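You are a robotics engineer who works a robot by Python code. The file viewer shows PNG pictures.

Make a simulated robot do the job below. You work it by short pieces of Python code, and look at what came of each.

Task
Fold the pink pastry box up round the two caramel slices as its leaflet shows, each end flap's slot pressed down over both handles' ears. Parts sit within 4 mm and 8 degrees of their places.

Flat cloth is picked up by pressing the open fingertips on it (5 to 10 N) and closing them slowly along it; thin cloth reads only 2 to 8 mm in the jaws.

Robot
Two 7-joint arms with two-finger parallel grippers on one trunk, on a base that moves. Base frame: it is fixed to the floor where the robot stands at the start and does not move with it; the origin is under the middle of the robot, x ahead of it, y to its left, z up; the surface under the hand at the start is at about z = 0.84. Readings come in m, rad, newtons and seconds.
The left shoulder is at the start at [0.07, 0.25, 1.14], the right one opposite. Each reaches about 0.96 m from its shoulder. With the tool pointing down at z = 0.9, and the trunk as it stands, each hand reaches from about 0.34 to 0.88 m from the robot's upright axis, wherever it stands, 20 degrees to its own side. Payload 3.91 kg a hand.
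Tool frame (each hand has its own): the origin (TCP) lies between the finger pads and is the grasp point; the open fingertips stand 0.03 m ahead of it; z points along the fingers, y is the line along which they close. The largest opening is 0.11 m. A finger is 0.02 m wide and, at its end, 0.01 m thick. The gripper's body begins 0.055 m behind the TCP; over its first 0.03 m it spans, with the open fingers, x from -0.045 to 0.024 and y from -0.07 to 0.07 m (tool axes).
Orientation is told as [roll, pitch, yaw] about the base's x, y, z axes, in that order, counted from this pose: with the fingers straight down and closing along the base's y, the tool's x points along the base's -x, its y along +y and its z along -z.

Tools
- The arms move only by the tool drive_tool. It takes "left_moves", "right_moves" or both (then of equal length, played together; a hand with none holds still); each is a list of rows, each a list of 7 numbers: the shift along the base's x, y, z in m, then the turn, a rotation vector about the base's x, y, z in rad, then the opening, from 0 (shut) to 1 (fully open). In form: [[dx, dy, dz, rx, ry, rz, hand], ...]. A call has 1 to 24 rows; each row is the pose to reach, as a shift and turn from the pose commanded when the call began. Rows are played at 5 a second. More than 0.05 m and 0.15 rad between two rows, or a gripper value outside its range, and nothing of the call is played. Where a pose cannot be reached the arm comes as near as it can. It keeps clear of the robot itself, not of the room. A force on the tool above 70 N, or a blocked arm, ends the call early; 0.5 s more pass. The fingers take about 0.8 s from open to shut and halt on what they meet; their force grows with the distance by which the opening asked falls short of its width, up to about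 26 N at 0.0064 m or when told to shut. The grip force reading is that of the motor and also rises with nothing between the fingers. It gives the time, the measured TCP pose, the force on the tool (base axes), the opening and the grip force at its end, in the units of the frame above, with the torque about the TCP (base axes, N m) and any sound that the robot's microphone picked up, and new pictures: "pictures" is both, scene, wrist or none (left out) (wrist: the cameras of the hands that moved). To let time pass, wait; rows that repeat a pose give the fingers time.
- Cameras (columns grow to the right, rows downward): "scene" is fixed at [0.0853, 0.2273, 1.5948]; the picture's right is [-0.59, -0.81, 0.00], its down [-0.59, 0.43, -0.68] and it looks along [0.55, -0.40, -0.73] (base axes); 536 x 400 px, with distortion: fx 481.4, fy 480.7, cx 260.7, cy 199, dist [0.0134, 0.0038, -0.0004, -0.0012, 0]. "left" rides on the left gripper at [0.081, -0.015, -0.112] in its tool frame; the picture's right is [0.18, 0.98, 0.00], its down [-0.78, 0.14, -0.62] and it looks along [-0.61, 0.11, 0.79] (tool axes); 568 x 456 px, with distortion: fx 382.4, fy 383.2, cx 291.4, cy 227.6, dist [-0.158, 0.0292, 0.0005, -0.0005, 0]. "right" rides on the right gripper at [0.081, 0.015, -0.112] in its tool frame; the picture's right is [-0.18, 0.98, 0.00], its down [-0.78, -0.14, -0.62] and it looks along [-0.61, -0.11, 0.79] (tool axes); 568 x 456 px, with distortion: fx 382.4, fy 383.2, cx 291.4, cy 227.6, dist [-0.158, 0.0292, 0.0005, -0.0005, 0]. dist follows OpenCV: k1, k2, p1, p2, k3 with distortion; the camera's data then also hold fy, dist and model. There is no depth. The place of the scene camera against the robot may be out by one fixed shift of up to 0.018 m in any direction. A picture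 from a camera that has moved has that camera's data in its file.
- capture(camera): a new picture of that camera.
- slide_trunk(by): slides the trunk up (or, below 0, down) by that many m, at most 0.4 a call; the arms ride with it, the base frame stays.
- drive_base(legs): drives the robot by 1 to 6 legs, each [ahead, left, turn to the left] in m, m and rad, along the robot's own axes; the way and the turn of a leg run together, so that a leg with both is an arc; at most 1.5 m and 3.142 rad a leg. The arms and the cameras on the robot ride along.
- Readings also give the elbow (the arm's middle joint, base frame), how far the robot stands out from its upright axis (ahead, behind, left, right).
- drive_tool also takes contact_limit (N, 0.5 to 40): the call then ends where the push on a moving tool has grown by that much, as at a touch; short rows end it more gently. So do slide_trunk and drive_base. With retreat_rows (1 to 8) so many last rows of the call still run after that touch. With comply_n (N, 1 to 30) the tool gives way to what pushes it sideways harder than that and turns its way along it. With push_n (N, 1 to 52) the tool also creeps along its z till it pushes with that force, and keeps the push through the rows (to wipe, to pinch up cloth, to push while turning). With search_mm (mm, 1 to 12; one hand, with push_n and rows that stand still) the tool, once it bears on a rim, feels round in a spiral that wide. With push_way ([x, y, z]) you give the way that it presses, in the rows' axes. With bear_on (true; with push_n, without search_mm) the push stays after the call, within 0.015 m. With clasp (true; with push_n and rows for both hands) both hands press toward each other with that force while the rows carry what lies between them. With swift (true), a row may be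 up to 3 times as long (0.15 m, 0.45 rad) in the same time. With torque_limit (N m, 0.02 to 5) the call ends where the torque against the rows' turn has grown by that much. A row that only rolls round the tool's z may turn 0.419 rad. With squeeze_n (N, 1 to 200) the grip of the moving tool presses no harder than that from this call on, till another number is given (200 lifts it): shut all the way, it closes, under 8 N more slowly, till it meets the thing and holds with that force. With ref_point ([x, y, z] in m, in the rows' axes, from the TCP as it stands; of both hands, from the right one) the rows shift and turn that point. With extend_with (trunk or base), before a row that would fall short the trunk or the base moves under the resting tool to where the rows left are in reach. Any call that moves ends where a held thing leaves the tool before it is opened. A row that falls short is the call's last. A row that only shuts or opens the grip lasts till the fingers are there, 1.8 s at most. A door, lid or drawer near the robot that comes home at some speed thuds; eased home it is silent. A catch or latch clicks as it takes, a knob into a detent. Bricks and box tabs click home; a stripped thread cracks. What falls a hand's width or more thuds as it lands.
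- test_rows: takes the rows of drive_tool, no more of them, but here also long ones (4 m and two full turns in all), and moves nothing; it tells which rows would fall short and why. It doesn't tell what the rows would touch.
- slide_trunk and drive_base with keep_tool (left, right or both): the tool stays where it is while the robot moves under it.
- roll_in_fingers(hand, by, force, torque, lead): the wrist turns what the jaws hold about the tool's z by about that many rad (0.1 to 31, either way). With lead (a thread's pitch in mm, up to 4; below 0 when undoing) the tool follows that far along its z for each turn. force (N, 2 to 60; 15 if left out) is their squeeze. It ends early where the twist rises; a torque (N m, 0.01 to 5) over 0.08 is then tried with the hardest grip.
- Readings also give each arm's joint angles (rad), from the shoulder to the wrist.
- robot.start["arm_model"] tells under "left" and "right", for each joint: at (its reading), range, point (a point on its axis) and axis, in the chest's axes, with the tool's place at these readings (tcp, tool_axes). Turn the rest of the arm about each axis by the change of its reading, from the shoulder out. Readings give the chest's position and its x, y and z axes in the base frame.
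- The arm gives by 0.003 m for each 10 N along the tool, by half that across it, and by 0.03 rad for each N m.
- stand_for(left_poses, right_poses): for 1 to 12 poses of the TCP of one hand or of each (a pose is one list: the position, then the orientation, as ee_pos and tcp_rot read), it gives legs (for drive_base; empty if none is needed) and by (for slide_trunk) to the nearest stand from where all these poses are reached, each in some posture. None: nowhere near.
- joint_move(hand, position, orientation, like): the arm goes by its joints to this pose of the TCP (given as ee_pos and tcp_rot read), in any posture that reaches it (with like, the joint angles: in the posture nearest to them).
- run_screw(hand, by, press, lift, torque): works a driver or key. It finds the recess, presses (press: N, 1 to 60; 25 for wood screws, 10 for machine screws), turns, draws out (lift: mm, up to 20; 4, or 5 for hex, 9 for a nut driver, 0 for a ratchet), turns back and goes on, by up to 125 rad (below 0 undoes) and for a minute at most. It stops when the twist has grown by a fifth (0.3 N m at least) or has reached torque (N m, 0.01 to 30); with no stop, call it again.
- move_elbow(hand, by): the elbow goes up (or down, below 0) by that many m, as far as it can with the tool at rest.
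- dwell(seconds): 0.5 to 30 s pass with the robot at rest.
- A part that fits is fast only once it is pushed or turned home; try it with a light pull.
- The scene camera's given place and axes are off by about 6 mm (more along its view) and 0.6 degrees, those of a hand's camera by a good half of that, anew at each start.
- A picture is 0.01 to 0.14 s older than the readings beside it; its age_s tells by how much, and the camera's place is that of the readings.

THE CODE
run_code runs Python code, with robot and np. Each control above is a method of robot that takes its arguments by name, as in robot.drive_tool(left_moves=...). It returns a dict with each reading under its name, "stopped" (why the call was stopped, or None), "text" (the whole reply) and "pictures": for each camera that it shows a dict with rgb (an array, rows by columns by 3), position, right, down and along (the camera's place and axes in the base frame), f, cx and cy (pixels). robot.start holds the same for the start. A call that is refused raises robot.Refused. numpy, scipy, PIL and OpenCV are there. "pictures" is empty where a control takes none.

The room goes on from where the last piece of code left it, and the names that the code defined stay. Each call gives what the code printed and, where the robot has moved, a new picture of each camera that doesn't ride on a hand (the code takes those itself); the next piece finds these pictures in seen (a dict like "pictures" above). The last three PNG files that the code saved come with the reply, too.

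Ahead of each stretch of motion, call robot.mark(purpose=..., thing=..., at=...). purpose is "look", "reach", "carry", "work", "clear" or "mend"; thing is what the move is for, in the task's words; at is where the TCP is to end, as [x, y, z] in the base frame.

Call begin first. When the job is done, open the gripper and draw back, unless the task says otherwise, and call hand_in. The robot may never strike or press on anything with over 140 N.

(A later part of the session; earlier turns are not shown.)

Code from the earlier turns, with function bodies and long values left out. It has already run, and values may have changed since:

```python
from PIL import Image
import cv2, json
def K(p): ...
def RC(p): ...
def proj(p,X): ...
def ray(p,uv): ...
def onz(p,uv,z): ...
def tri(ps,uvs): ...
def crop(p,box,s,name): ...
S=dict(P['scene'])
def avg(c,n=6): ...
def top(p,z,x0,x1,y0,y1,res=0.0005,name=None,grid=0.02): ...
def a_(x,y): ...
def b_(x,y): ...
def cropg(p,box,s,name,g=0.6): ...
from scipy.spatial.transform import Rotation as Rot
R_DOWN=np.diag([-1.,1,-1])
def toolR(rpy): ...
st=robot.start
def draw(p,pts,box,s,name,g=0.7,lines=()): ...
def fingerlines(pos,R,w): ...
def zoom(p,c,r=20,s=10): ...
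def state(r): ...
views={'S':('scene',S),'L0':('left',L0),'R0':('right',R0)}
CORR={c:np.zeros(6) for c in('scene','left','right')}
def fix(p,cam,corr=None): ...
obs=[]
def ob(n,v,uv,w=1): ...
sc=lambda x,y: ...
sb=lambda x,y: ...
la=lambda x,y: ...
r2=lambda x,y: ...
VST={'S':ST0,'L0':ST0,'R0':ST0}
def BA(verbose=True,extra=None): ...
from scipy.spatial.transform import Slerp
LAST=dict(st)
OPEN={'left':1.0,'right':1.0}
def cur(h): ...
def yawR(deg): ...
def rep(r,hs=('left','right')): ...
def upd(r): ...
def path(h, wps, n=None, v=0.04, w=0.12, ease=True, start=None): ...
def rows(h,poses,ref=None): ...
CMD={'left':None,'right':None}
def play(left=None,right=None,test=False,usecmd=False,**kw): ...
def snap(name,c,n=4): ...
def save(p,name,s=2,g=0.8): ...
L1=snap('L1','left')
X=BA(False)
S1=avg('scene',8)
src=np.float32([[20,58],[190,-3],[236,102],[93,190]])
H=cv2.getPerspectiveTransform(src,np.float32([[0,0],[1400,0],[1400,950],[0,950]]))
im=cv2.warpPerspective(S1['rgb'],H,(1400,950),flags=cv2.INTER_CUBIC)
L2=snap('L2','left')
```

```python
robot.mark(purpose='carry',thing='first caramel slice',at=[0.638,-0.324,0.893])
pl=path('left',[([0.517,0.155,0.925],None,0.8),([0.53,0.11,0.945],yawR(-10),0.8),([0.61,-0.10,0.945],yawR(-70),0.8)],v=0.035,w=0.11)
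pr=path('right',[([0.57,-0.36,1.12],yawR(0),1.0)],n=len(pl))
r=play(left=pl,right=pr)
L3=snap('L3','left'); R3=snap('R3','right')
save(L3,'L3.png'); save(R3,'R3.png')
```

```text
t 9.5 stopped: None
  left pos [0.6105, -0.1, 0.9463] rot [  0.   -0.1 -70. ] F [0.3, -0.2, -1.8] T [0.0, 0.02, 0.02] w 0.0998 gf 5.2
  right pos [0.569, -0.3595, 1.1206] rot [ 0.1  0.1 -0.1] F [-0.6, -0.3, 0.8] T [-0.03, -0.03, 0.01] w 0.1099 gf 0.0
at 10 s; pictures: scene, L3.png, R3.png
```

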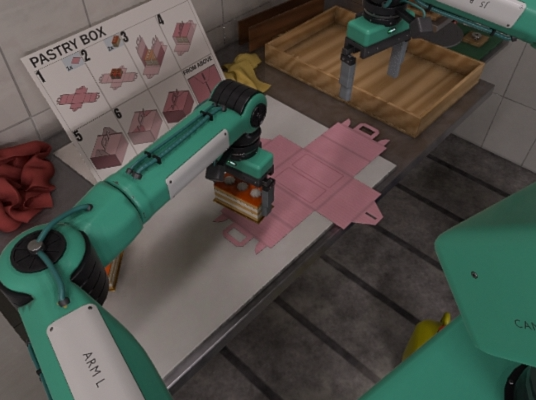

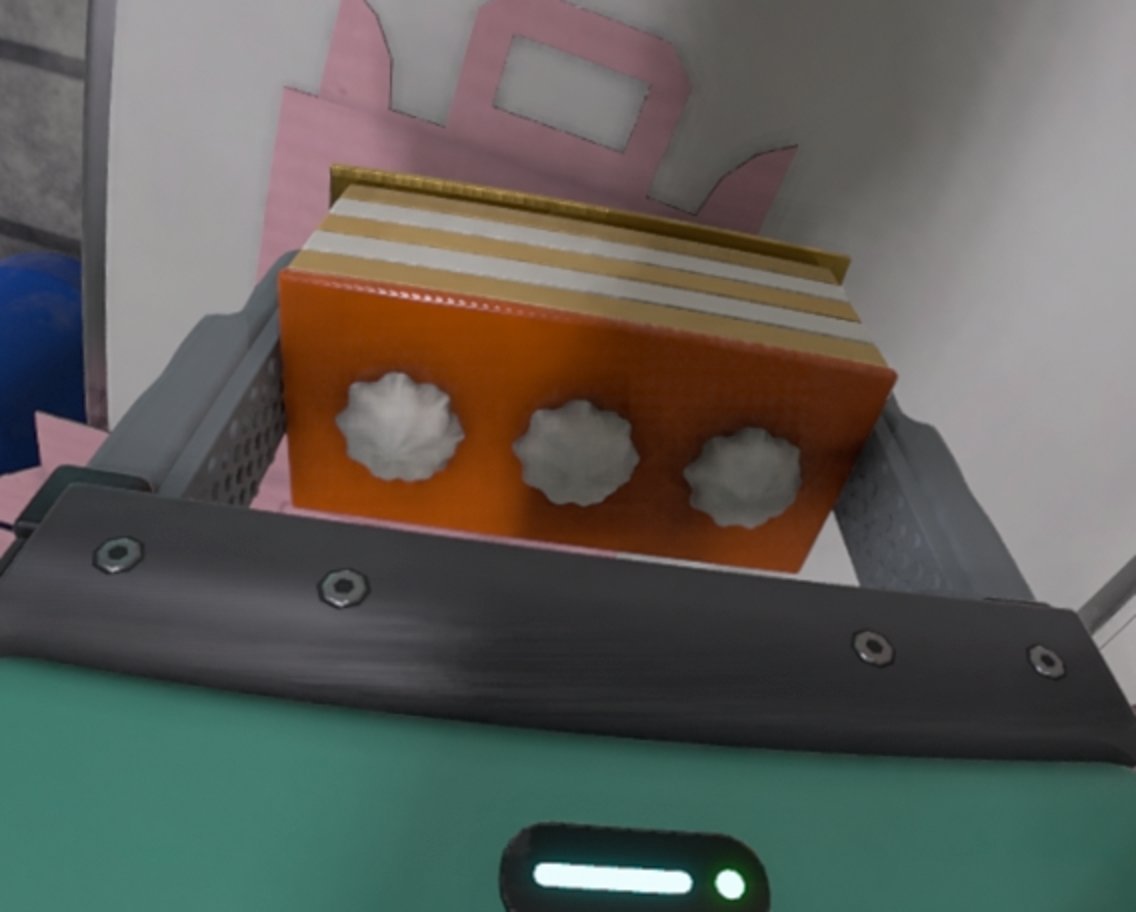

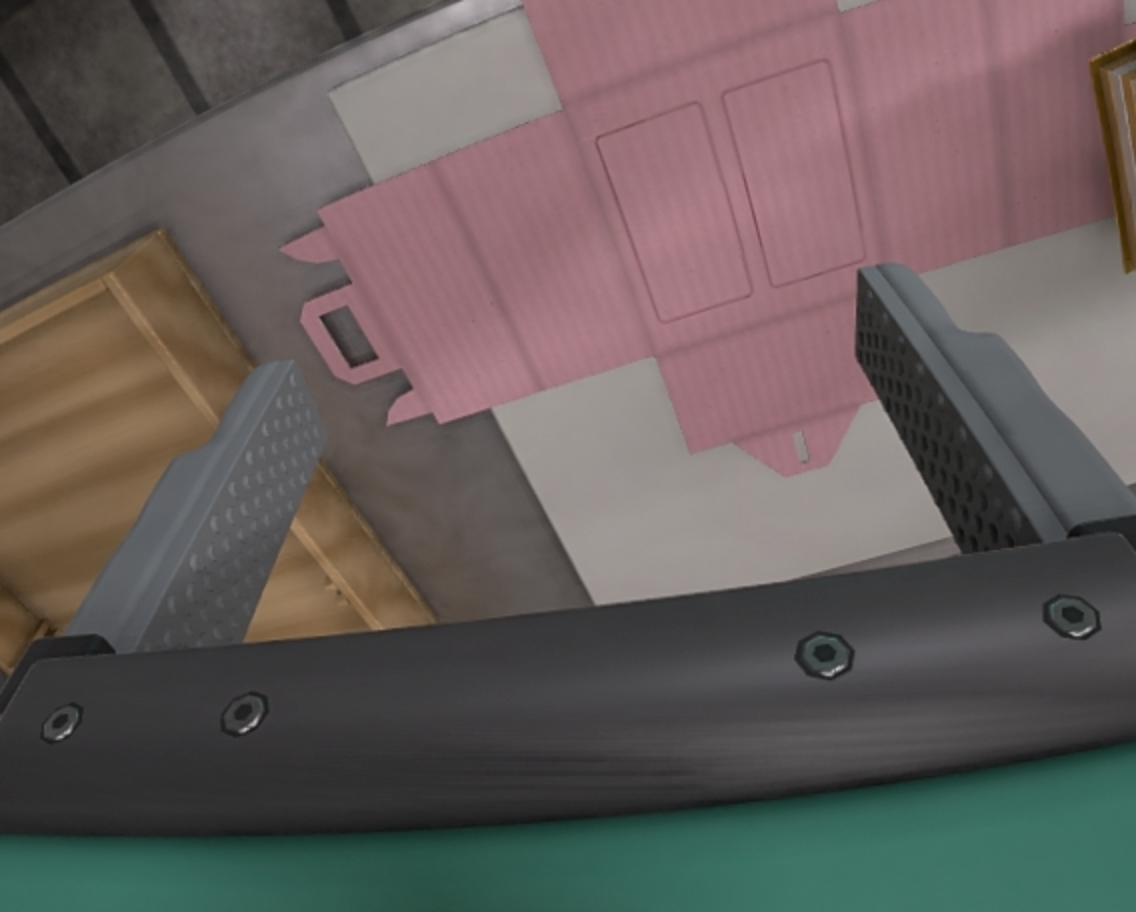

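```python
for z in (0,0.15,0.3,0.45): print(z,onz(L3,[[15,126],[0,135],[40,130],[0,230],[38,200]],z).round(2).tolist())
cropg(L3,(130,0,410,125),5,'a.png',0.7)
cropg(L3,(0,0,80,280),4,'b.png',0.5)
cropg(R3,(130,20,280,230),6,'c.png',0.7)
print(tri([fix(S,'scene'),R3],[(830/2-.5,275/2-.5),r2(160,229)]))
```

```text
0 [[0.03, -0.82, 0.0], [-0.02, -0.88, 0.0], [0.11, -0.8, 0.0], [0.02, -1.31, 0.0], [0.15, -1.08, 0.0]]
0.15 [[0.11, -0.71, 0.15], [0.07, -0.76, 0.15], [0.18, -0.69, 0.15], [0.1, -1.13, 0.15], [0.21, -0.93, 0.15]]
0.3 [[0.18, -0.6, 0.3], [0.15, -0.64, 0.3], [0.24, -0.58, 0.3], [0.17, -0.95, 0.3], [0.27, -0.78, 0.3]]
0.45 [[0.26, -0.49, 0.45], [0.23, -0.52, 0.45], [0.31, -0.47, 0.45], [0.25, -0.77, 0.45], [0.33, -0.63, 0.45]]
(array([ 0.58897009, -0.59390789,  0.84267581]), [array([0.1, 0. ]), array([0.4, 0.2])])
at 10 s; pictures: a.png, b.png, c.png
```

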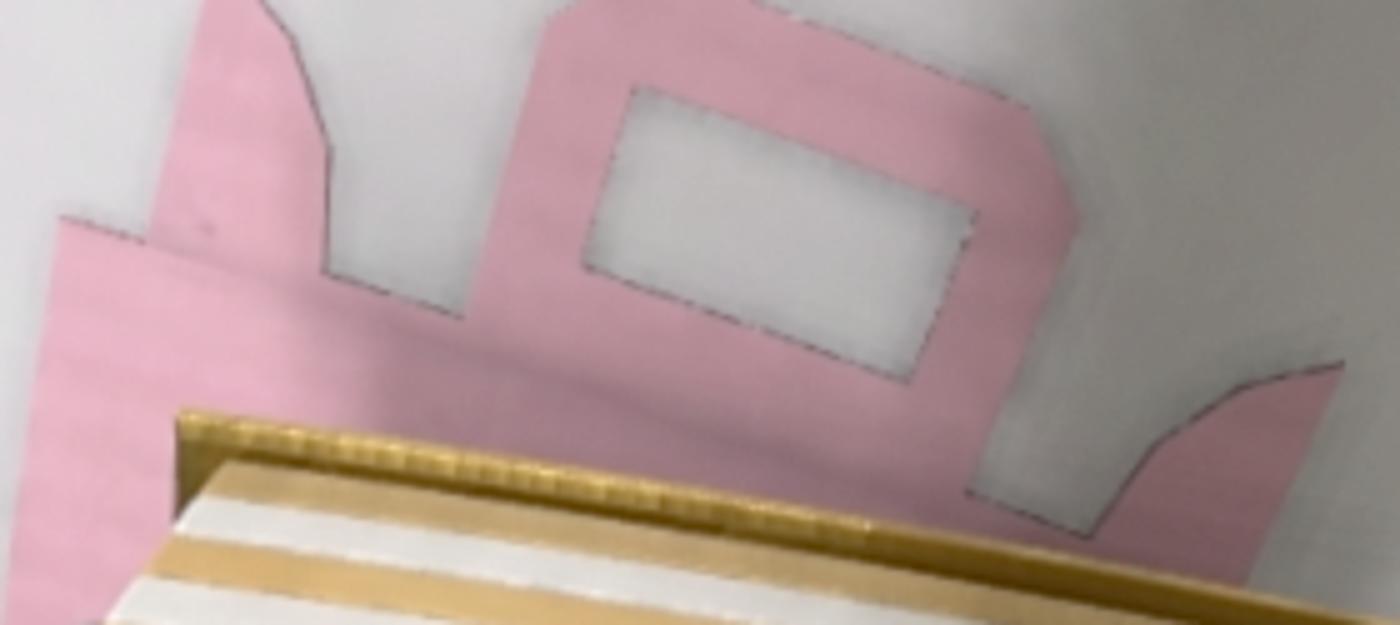

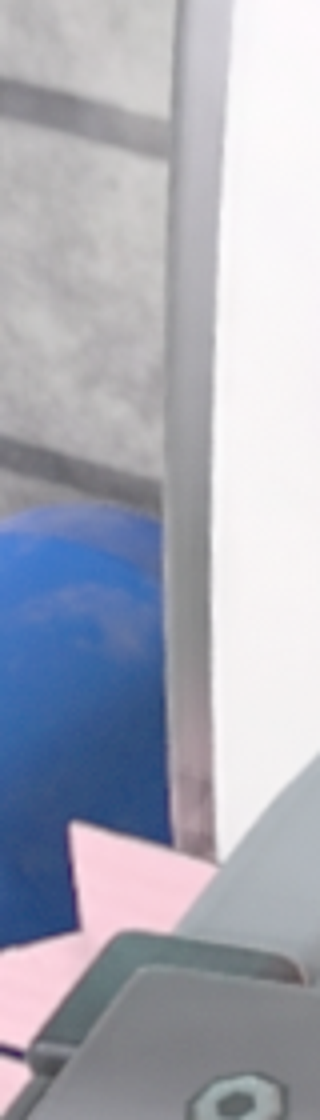

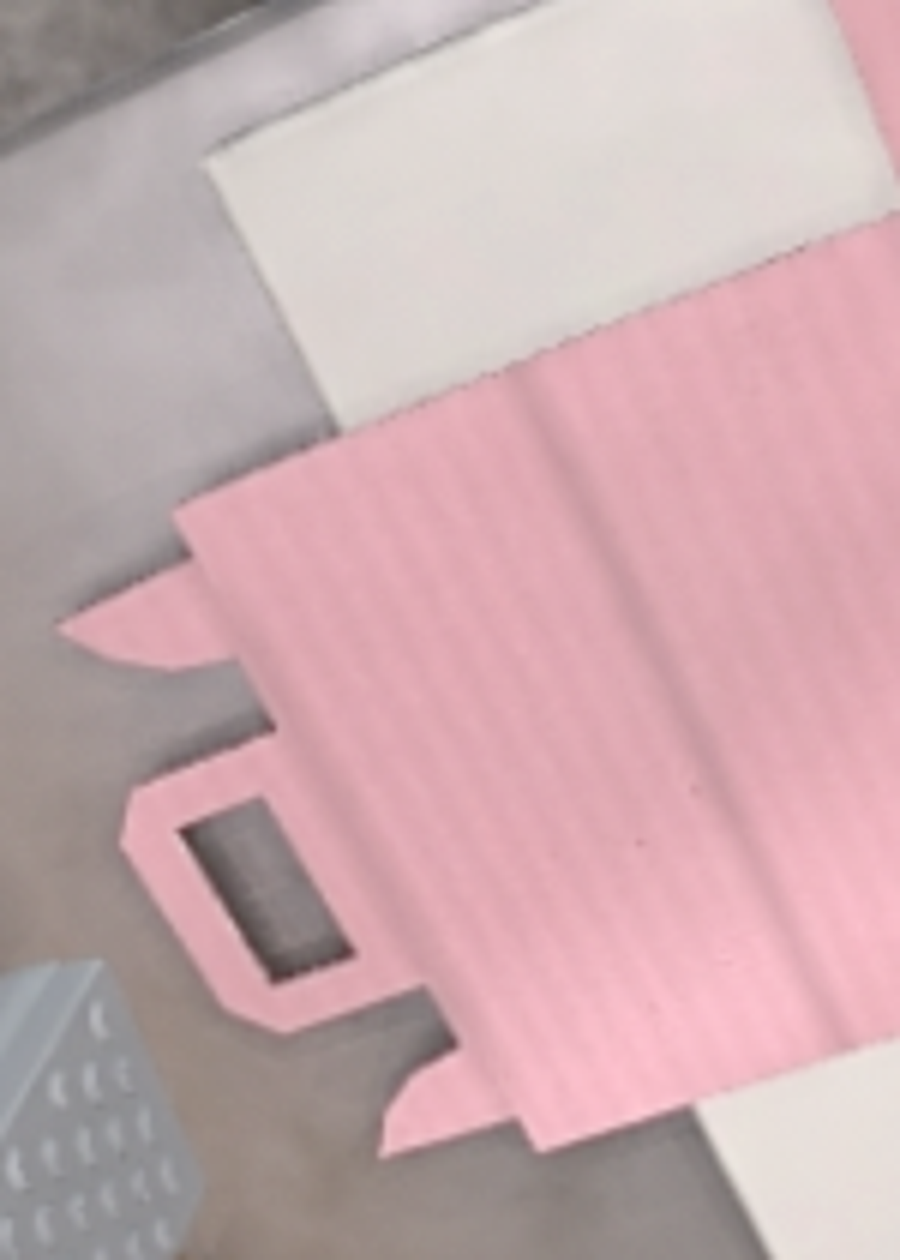

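```python
r=upd(robot.drive_base(legs=[[0,-0.16,0]])); rep(r); print(r['text'])
L4=snap('L4','left'); R4=snap('R4','right'); S4=snap('S4','scene')
print({k:v for k,v in views['S4'][1].items() if k!='rgb'})
save(L4,'L4.png'); save(R4,'R4.png')
```

```text
t 11.3 stopped: None
  left pos [0.6088, -0.2629, 0.9461] rot [  0.1  -0.1 -70. ] F [0.0, -0.9, -1.5] T [-0.01, 0.02, 0.0] w 0.0998 gf 4.5
  right pos [0.5692, -0.5198, 1.1199] rot [ 0.1  0.1 -0.1] F [-0.8, 0.7, -0.1] T [-0.02, 0.01, -0.04] w 0.1099 gf 0.0
time: 11.3
left_ee_pos: [0.6088, -0.2629, 0.9461]
left_tcp_rot: [0.001, -0.001, -1.221]
left_contact_force: [0.0, -0.9, -1.5]
left_wrist_torque: [-0.01, 0.02, 0.0]
left_grip_width: 0.0998
left_finger_force: 4.5
left_joint angles: [1.539, 0.042, -1.532, 1.299, 1.527, -1.595, 0.033]
left_elbow: [0.4707, 0.086, 1.13]
right_ee_pos: [0.5692, -0.5198, 1.1199]
right_tcp_rot: [0.001, 0.002, -0.001]
right_contact_force: [-0.8, 0.7, -0.1]
right_wrist_torque: [-0.02, 0.01, -0.04]
right_grip_width: 0.1099
right_finger_force: 0.0
right_joint angles: [1.852, 1.018, -1.496, 1.717, -1.374, 1.855, -2.407]
right_elbow: [0.2873, -0.7414, 1.2048]
trunk travel left (down, up): [-0.576, 0.364]
robot x, y, heading: [0.0013, -0.1559, -0.002]
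stands out: [0.674, 0.29, 0.313, 0.658]
chest position: [0.0042, -0.1645, 1.1403]
chest axes: [[1.0, -0.0002, -0.0043], [0.0002, 1.0, 0.0027], [0.0043, -0.0027, 1.0]]
{'position': array([0.0853, 0.2273, 1.5948]), 'right': array([-0.5864, -0.81  ,  0.    ]), 'down': array([-0.5903,  0.4273, -0.6848]), 'along': array([ 0.5547, -0.4015, -0.7288]), 'f': 481.4, 'cx': 260.7, 'cy': 199.0, 'fy': 480.7, 'dist': array([ 0.0134,  0.0038, -0.0004, -0.0012,  0.    ]), 'model': 'radial', 'age_s': 0.064}
at 11 s; pictures: scene, L4.png, R4.png
```

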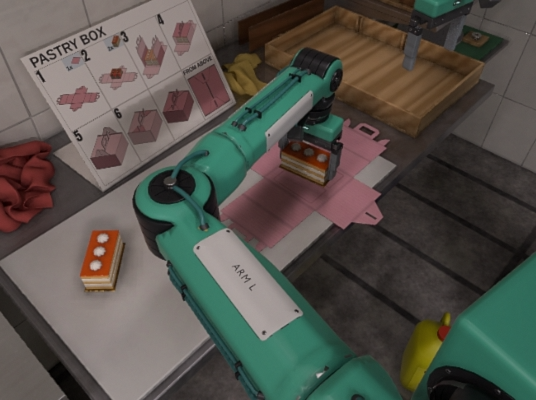

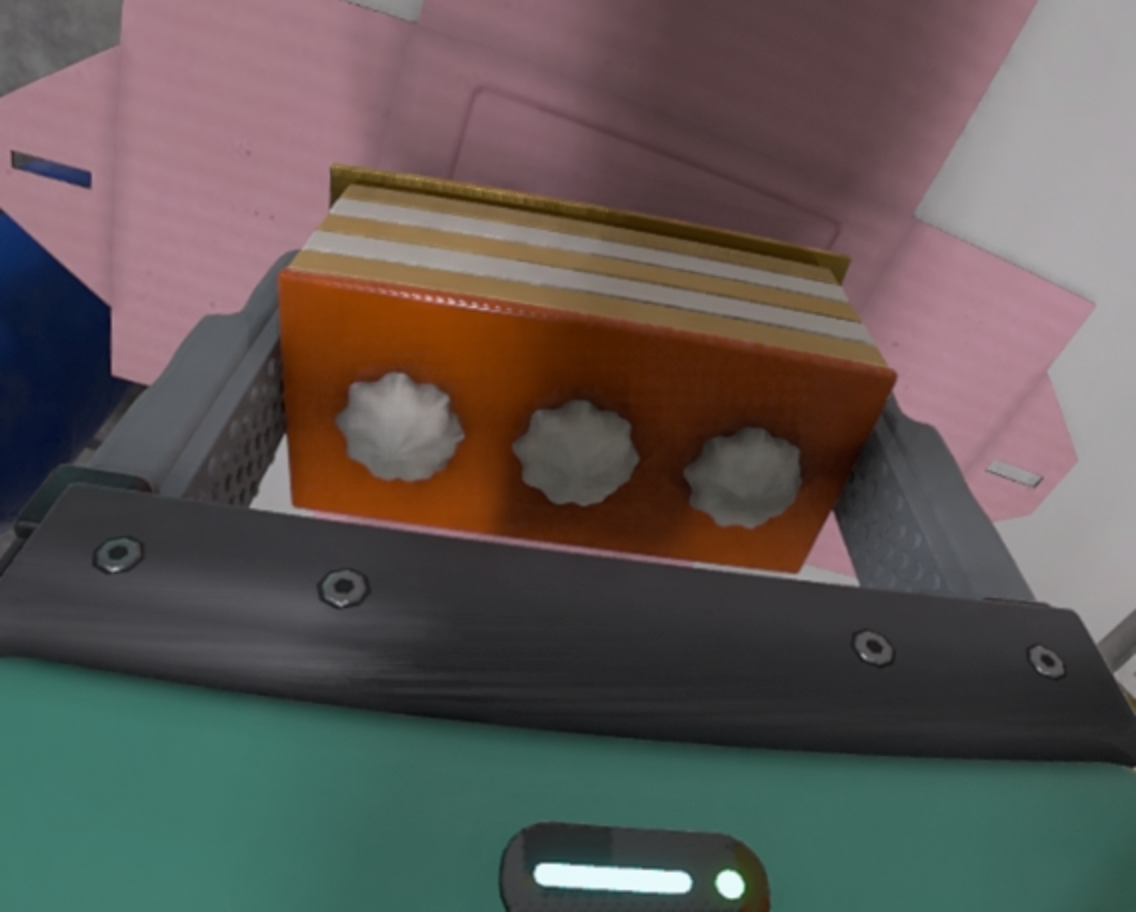

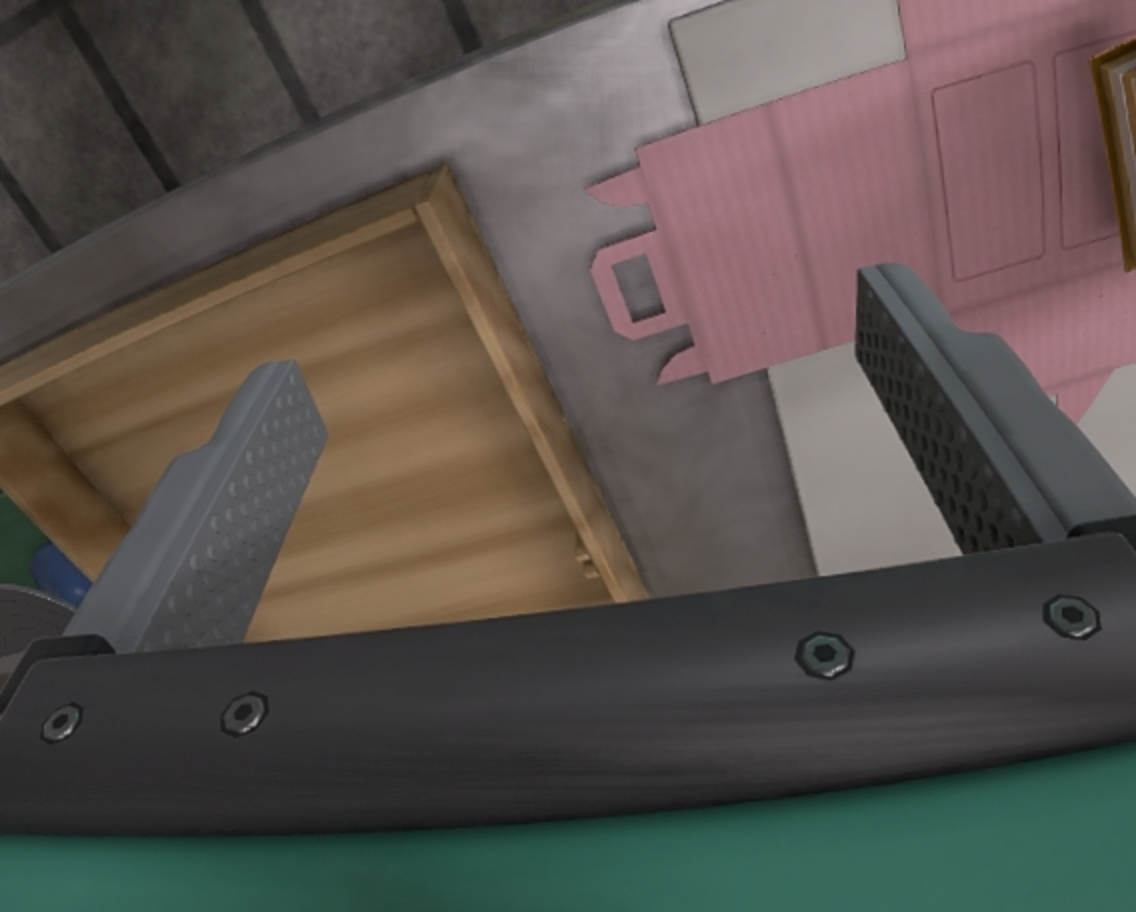

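```python
new={'L3':{'lid_l_near':(284,87),'hb':(647,197),'eartip':(798,144),'h2':(692,87),'h3':(672,43),'nearwall_l':(35,410),'h1':(478,6)},
'L4':{'bc_near_left':(417,21),'bc_far_left':(916,216),'farwall_l':(1096,303),'flapFl':(1078,462),'flapFr':(1035,513),'nearwall_r':(111,376)},
'R3':{'bc_near_right':(562,111),'bc_near_left':(839,13),'bc_far_right':(655,357),'farwall_r':(690,454),'flapFr':(786,477),'flapFl':(827,465),'lid_r_near':(318,210),'rear':(278,249),'lid_r_far':(440,424),'rearF':(386,426),'boardc':(329,92)},
'R4':{'bc_near_right':(906,59),'lid_r_near':(636,150),'rear':(582,189),'lid_r_far':(712,384),'rearF':(657,385),'boardc':(670,21)},
'R0':{'nearwall_r':(306,16)}}
for v,d in new.items():
    for n,uv in d.items(): ob(n,v,r2(*uv))
ob('lid_l_near','S',sb(425,891)); ob('nearwall_l','S',sb(862,779)); ob('nearwall_r','S',sb(1089,566)); ob('lid_r_far','S',sb(828,131)); ob('rearF','S',sb(893,110))
ob('Anr','L2',r2(279,269)); obs.pop()
X=BA()
```

```text
rms 0.8899783329741184 finger [0.0271 0.0556 0.0093]
scene [-0.0071  0.003  -0.0062 -0.0101  0.0009  0.006 ]
left [-0.0004  0.0035  0.0035  0.0063  0.0063 -0.0001]
right [-0.      0.0018  0.0105  0.0138  0.0107  0.0001]
Afl [0.5373 0.215  0.8967]
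Afr [0.5431 0.1143 0.8956]
Anl [0.4896 0.2127 0.8947]
Anr [0.494  0.1118 0.8962]
Bfl [0.7289 0.1576 0.8966]
Bfr [0.6942 0.1194 0.9042]
Bnl [0.6478 0.2152 0.893 ]
Bnr [0.6262 0.175  0.8812]
bc_far_left [ 0.6881 -0.2099  0.8531]
bc_far_right [ 0.7118 -0.3398  0.8541]
bc_near_left [ 0.5473 -0.2356  0.8553]
bc_near_right [ 0.5713 -0.366   0.856 ]
boardc [ 0.5424 -0.4727  0.8505]
boardf [ 0.93   -0.4     0.8524]
eartip [ 0.6478 -0.0508  0.8534]
eartipN [ 0.5296 -0.0739  0.852 ]
farwall_l [ 0.7605 -0.1973  0.8516]
farwall_r [ 0.7822 -0.3265  0.854 ]
flapFl [ 0.8074 -0.2421  0.8537]
flapFr [ 0.8115 -0.2676  0.8545]
gAnl [0.4857 0.2158 0.854 ]
gBfr [0.7032 0.1138 0.852 ]
gBnl [0.6455 0.2196 0.8529]
gBnr [0.6141 0.1757 0.8523]
h1 [ 0.5599 -0.0638  0.8533]
h2 [ 0.6151 -0.0535  0.8546]
h3 [ 0.605  -0.0472  0.854 ]
h4 [ 0.5673 -0.0541  0.8541]
hb [ 0.6213 -0.0841  0.8537]
lid_l_far [ 0.6632 -0.0794  0.8528]
lid_l_near [ 0.5242 -0.1049  0.8535]
lid_r_far [ 0.7352 -0.4709  0.8527]
lid_r_near [ 0.5963 -0.4962  0.8532]
nearwall_l [ 0.4754 -0.2488  0.8532]
nearwall_r [ 0.4992 -0.3787  0.8552]
rear [ 0.6117 -0.5251  0.8529]
rearF [ 0.7296 -0.5025  0.8541]
at 11 s; pictures: none, as the robot has not moved
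```

```python
BOX={'c':np.array([0.6297,-0.2878,0.8535]),'yaw':10.43}
def Bm(): return Rot.from_euler('z',BOX['yaw'],degrees=True).as_matrix()
def W(u,v,h=0): return BOX['c']+Bm()@np.array([u,v,h])
def toB(p): return (np.array(p)-BOX['c'])@Bm()
def V(n): return fix(views[n][1],views[n][0])
def plane(p,O,ex,ey,xr,yr,res=0.0003,name=None,grid=0.01,g=0.7,lines=()):
    # picture right = ex, up = ey
    xs=np.arange(xr[0],xr[1],res); ys=np.arange(yr[1],yr[0],-res)
    XX,YY=np.meshgrid(xs,ys)
    Xw=O+XX.reshape(-1,1)*ex+YY.reshape(-1,1)*ey
    Xc=(Xw-p['position'])@RC(p).T
    a=Xc[:,0]/Xc[:,2];b=Xc[:,1]/Xc[:,2];rr=a*a+b*b;k1,k2,p1,p2,k3=p['dist']
    f=1+k1*rr+k2*rr*rr
    u=(a*f+2*p1*a*b+p2*(rr+2*a*a))*p['f']+p['cx']; v=(b*f+p1*(rr+2*b*b)+2*p2*a*b)*p['fy']+p['cy']
    u[(Xc[:,2]<=0)|(rr>2)]=-10
    im=cv2.remap(p['rgb'],u.reshape(XX.shape).astype(np.float32),v.reshape(XX.shape).astype(np.float32),cv2.INTER_CUBIC)
    im=np.ascontiguousarray((255*(im/max(im.max(),1))**g).astype(np.uint8))
    for x in np.arange(np.ceil(xr[0]/grid)*grid,xr[1],grid):
        c=int(round((x-xr[0])/res)); cv2.line(im,(c,0),(c,8),(255,255,0),1); cv2.putText(im,f'{x*1000:.0f}',(c-10,20),0,0.33,(255,255,0),1)
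    for y in np.arange(np.ceil(yr[0]/grid)*grid,yr[1],grid):
        r_=int(round((yr[1]-y)/res)); cv2.line(im,(0,r_),(8,r_),(255,255,0),1); cv2.putText(im,f'{y*1000:.0f}',(10,r_+4),0,0.33,(255,255,0),1)
    for L in lines:
        L=np.array(L); q=np.c_[(L[:,0]-xr[0])/res,(yr[1]-L[:,1])/res]
        cv2.polylines(im,[np.round(q*16).astype(np.int32)],False,(0,255,255),1,cv2.LINE_AA,4)
    if name: Image.fromarray(im).save(name)
    return im
def btop(p,h,ur,vr,**k):
    # right = -v, up = u ; vr given as (-v) range
    return plane(p,W(0,0,h),-Bm()[:,1],Bm()[:,0],vr,ur,**k)
btop(V('L4'),0,(-0.2,0.2),(-0.1,0.1),res=0.0004,name='a.png')
btop(V('R3'),0,(-0.1,0.2),(-0.1,0.26),res=0.0003,name='b.png')
btop(V('L3'),0,(-0.08,0.08),(-0.26,-0.18),res=0.0002,name='c.png');
```

```text
at 11 s; pictures: a.png, b.png, c.png
```

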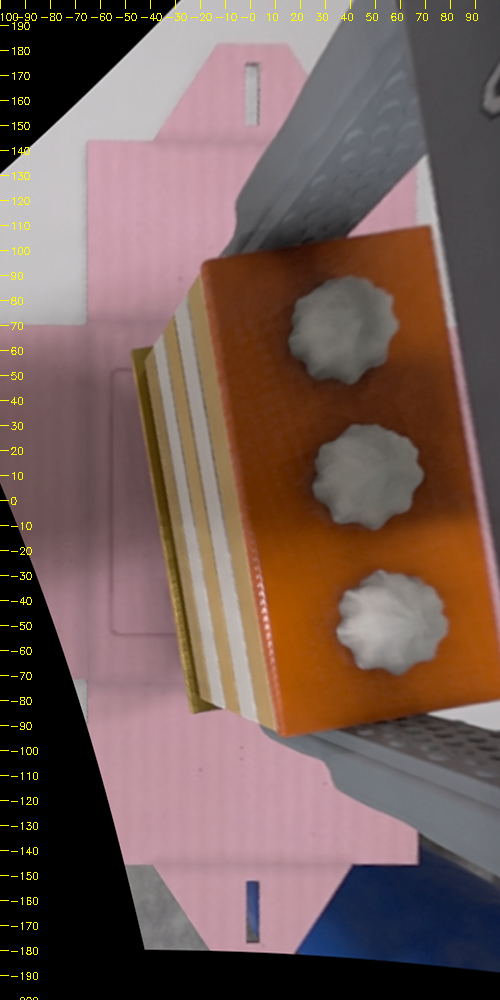

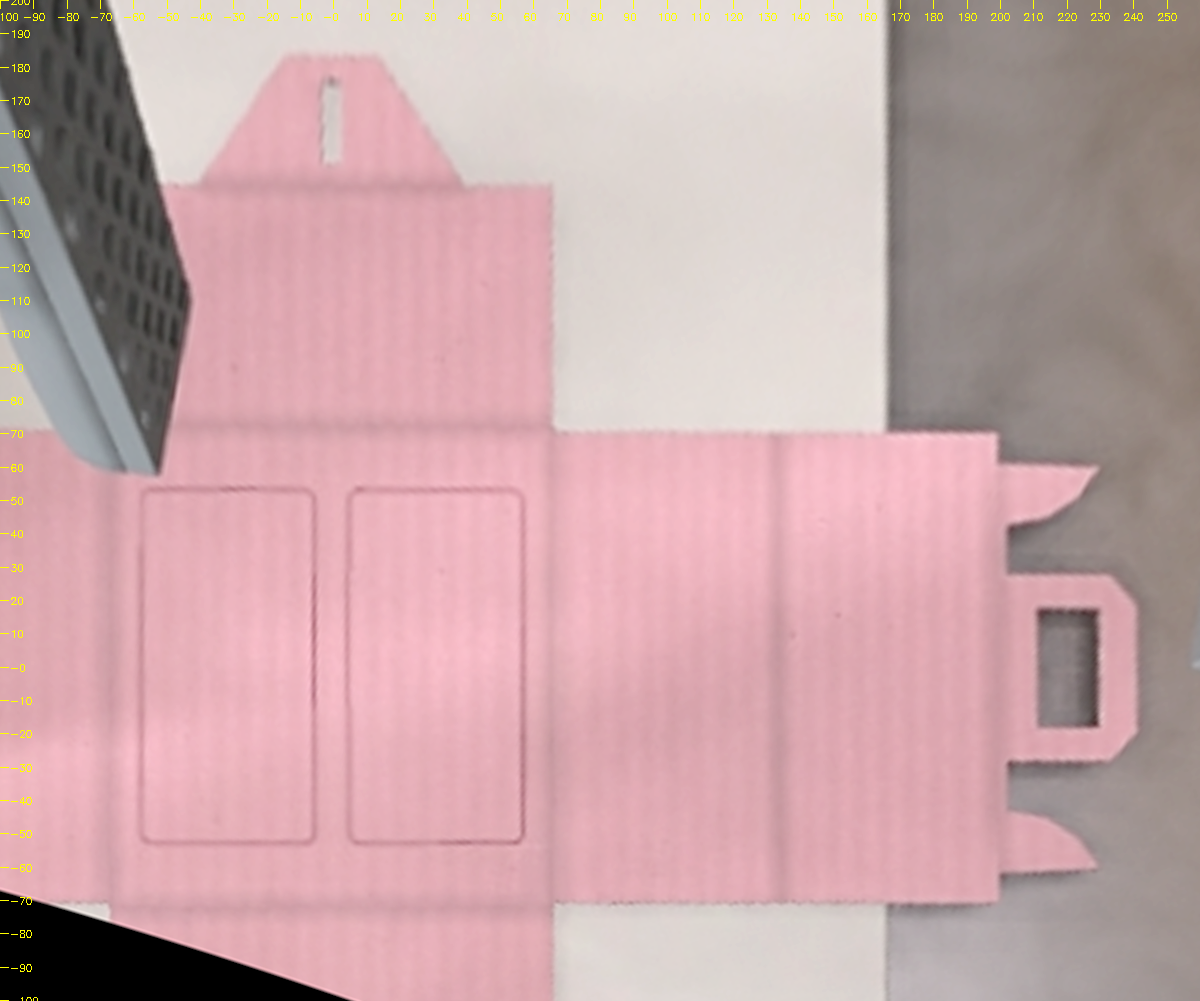

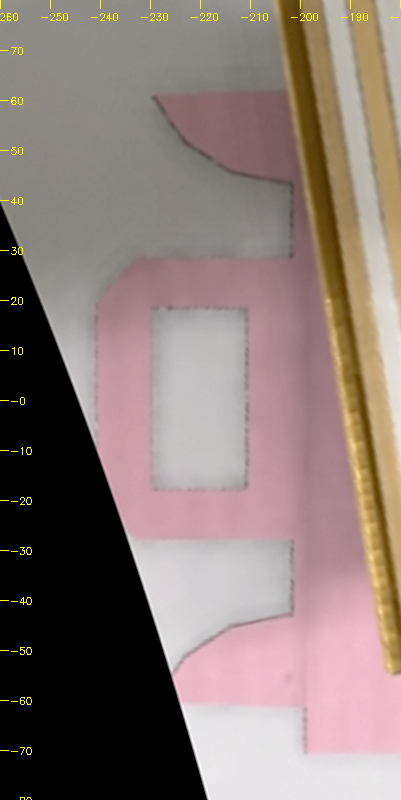

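```python
def intool(vn,h,uvs,zt):
    p=V(vn); pos,R=VST[vn][h]
    d=ray(p,[r2(*q) for q in uvs])@R; o=(p['position']-pos)@R
    return o+d*((zt-o[2])/d[:,2])[:,None]
for zt in (-0.004,-0.006):
    q=intool('L4','left',[(279,269),(897,371),(799,573),(292,506)],zt); print(q.round(4),q.mean(0).round(4))
for zt in (0.036,0.038): print(intool('L4','left',[(331,163),(851,256)],zt).round(4))
print(W(0,-0.031),W(0,0.031))
```

```text
[[ 0.0223 -0.051  -0.004 ]
 [ 0.0221  0.0499 -0.004 ]
 [-0.0267  0.0501 -0.004 ]
 [-0.0264 -0.051  -0.004 ]] [-0.0022 -0.0005 -0.004 ]
[[ 0.0233 -0.0503 -0.006 ]
 [ 0.0231  0.0487 -0.006 ]
 [-0.0248  0.0489 -0.006 ]
 [-0.0245 -0.0503 -0.006 ]] [-0.0007 -0.0007 -0.006 ]
[[ 0.0265 -0.0538  0.036 ]
 [ 0.0263  0.0524  0.036 ]]
[[ 0.0258 -0.0544  0.038 ]
 [ 0.0256  0.0533  0.038 ]]
[ 0.63531206 -0.31828778  0.8535    ] [ 0.62408794 -0.25731222  0.8535    ]
at 11 s; pictures: none, as the robot has not moved
```

```python
YB=BOX['yaw']-90
tg=W(0,-0.0303); 
r=play(left=path('left',[([tg[0]-0.003,tg[1]+0.008,0.925],yawR(YB),0.8),([tg[0],tg[1],0.902],None,0.8)],v=0.025))
L5=snap('L5','left'); R5=snap('R5','right')
def rect(u0,u1,v0,v1,h): return [W(u0,v0,h),W(u1,v0,h),W(u1,v1,h),W(u0,v1,h),W(u0,v0,h)]
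OUT=[rect(-.053,.053,-.057,-.005,0),rect(-.053,.053,.005,.057,0),rect(-.0705,.0705,-.066,.066,0)]
draw(L5,[],(0,0,568,300),2,'a.png',lines=OUT); draw(R5,[],(400,0,568,180),5,'b.png',lines=OUT)
print(toB(cur('left')[0]))
```

```text
t 12.9 stopped: None
  left pos [0.6367, -0.3147, 0.9017] rot [  0.1   0.1 -79.6] F [-0.2, -0.2, -0.4] T [0.02, 0.0, 0.01] w 0.0998 gf 5.0
[ 0.00201452 -0.02772277  0.0482    ]
at 13 s; pictures: scene, a.png, b.png
```

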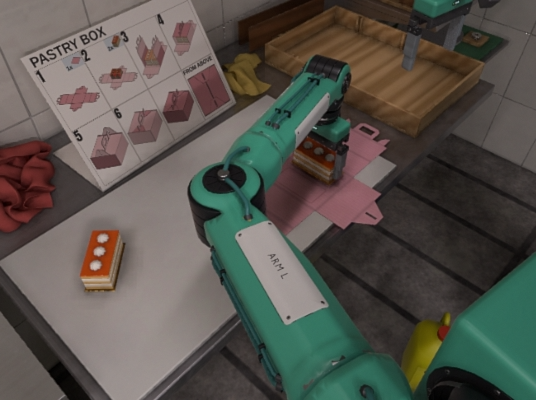

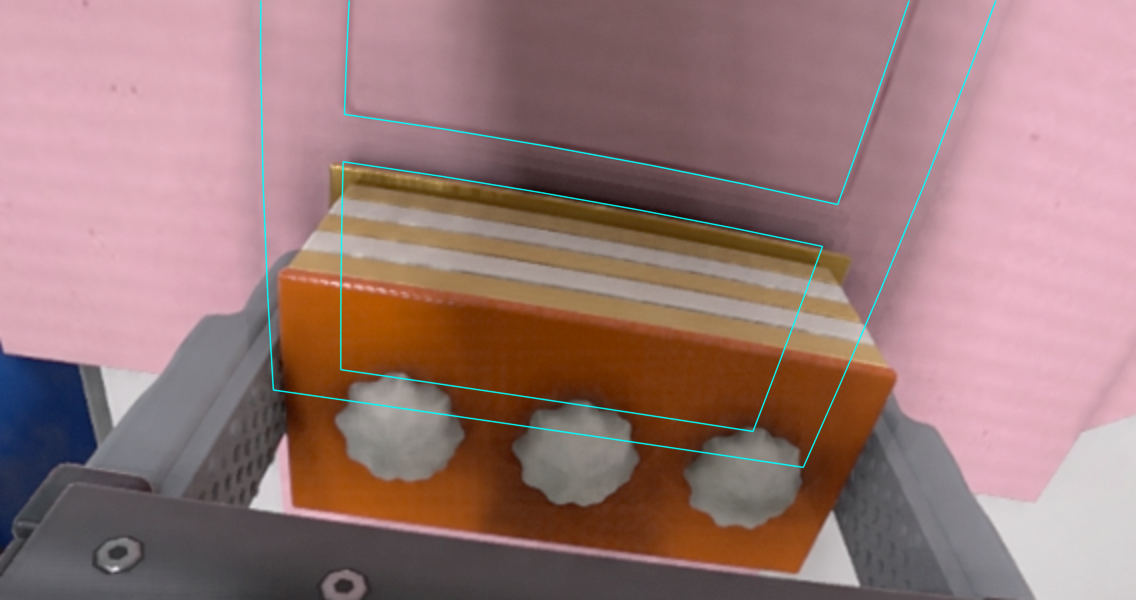

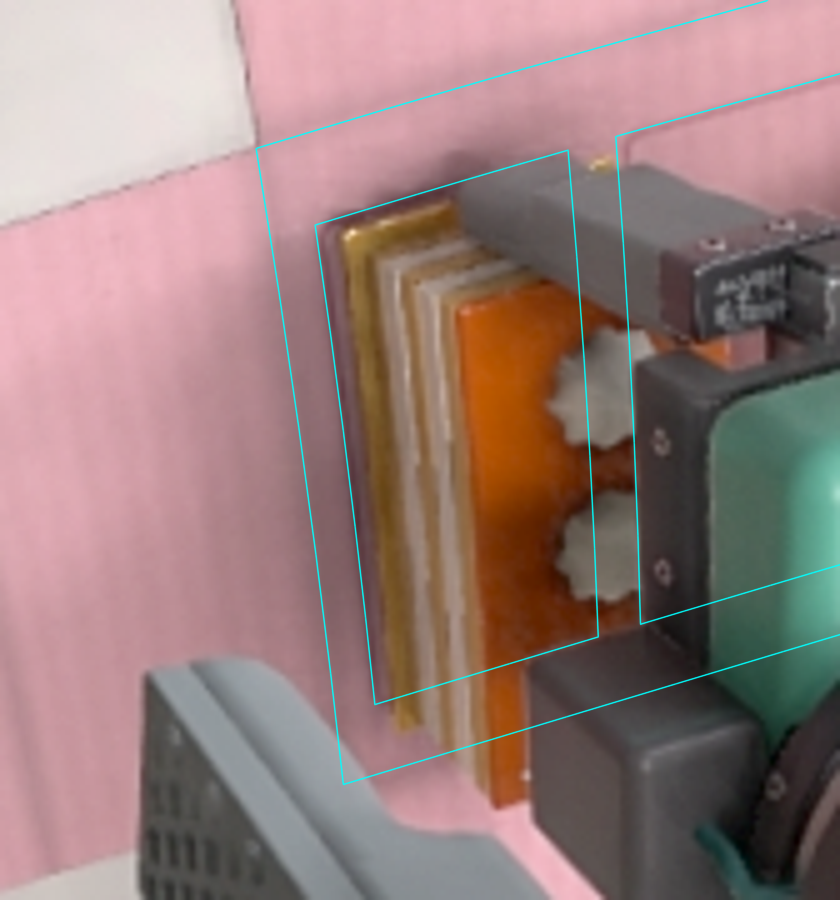

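```python
tg=W(0.0002,-0.0303)
r=play(left=[(np.array([tg[0],tg[1],z]),yawR(YB),0.8) for z in (0.898,0.8945,0.892,0.8908,0.8908,0.8908)])
print(toB(cur('left')[0]))
L6=snap('L6','left'); R6=snap('R6','right')
draw(L6,[],(0,0,568,300),2,'a.png',lines=OUT); draw(R6,[],(400,0,568,180),5,'b.png',lines=OUT);
```

```text
t 14.2 stopped: None
  left pos [0.6353, -0.3184, 0.8938] rot [  0.1  -0.1 -79.6] F [-2.0, 0.9, 5.1] T [0.05, 0.02, 0.0] w 0.0999 gf 5.3
[-3.21738176e-05 -3.11081816e-02  4.03000000e-02]
at 14 s; pictures: scene, a.png, b.png
```

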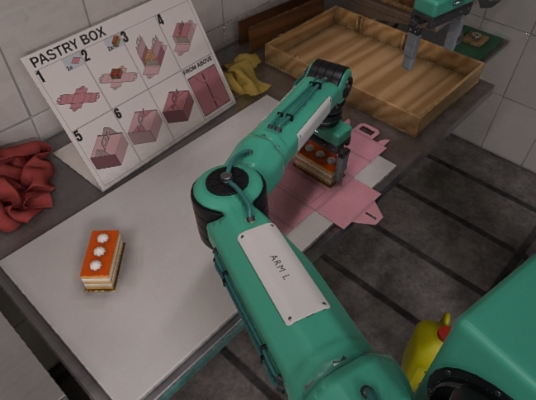

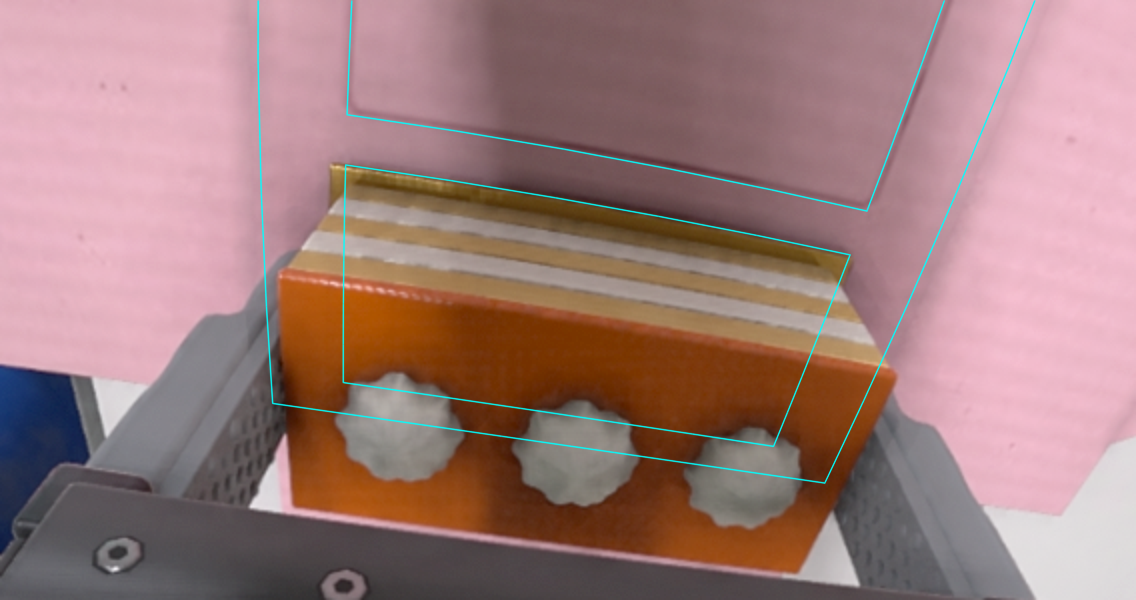

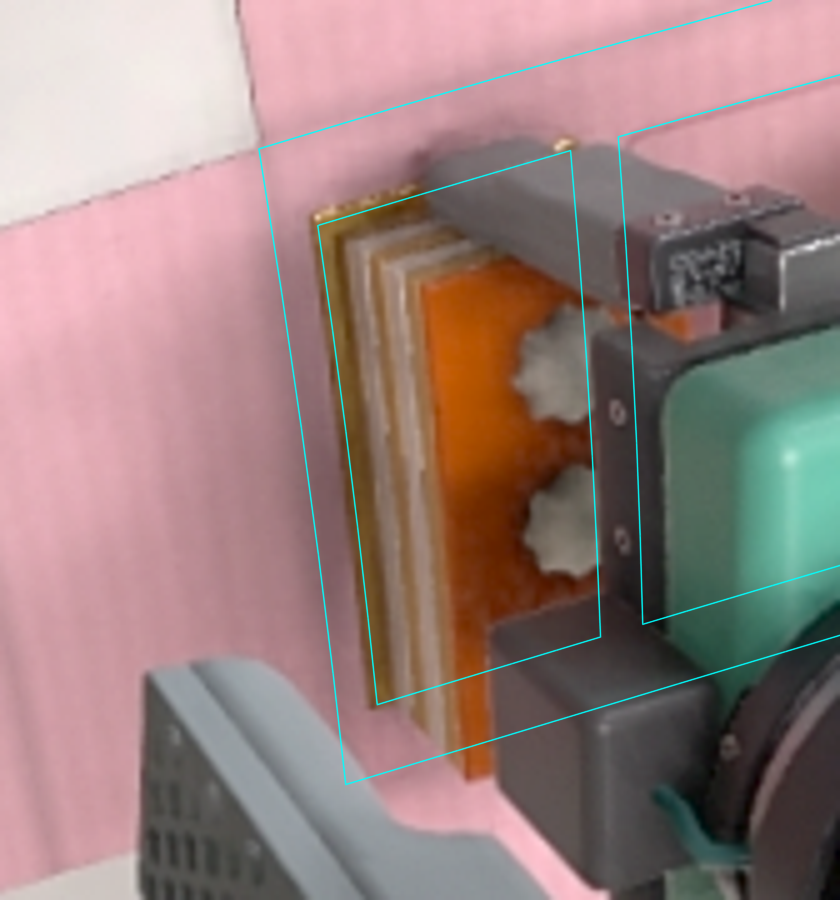

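```python
qB=onz(V('L0'),[la(378,739),la(551,886),la(248,1157),la(80,1030)],0.8955); cB=qB.mean(0)
dB=(qB[2]-qB[1])+(qB[3]-qB[0]); yB=np.degrees(np.arctan2(dB[1],dB[0]))-90
print(qB.round(4),cB,yB,np.linalg.norm(dB)/2)
robot.mark(purpose='clear',thing='first caramel slice',at=[0.635,-0.318,0.96])
p0,R0_=cur('left')
r=play(left=[(p0+[0,0,0.002],R0_,1.0)]*2+[(p0+[0,0,z],R0_,1.0) for z in (0.004,0.015,0.04,0.065)])
L7=snap('L7','left')
robot.mark(purpose='reach',thing='second caramel slice',at=[float(cB[0]),float(cB[1]),0.891])
r=play(left=path('left',[([0.64,-0.25,0.975],None,1.0),([cB[0],cB[1]-0.03,0.975],yawR(yB),1.0),([cB[0],cB[1],0.96],yawR(yB),1.0)],v=0.045))
L8=snap('L8','left'); R8=snap('R8','right')
draw(L7,[],(0,0,568,300),2,'a.png',lines=OUT); draw(R8,[],(400,0,568,180),5,'b.png',lines=OUT)
top(L8,0.896,0.59,0.75,0.08,0.26,res=0.0002,name='c.png',grid=0.01);
```

```text
[[0.6191 0.1755 0.8955]
 [0.6464 0.215  0.8955]
 [0.7297 0.1574 0.8955]
 [0.7005 0.1177 0.8955]] [0.67392715 0.16638639 0.8955    ] -125.01074160215273 0.1006005181588854
t 15.9 stopped: None
  left pos [0.634, -0.3163, 0.9567] rot [  0.1  -0.1 -79.8] F [-0.3, 0.1, 0.3] T [-0.01, -0.04, -0.02] w 0.11 gf 0.1
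t 19.6 stopped: None
  left pos [0.6732, 0.1642, 0.9596] rot [ 1.000e-01  1.000e-01 -1.247e+02] F [-0.3, 0.7, 0.8] T [-0.02, 0.0, 0.03] w 0.11 gf 0.1
at 20 s; pictures: scene, a.png, b.png, c.png
```

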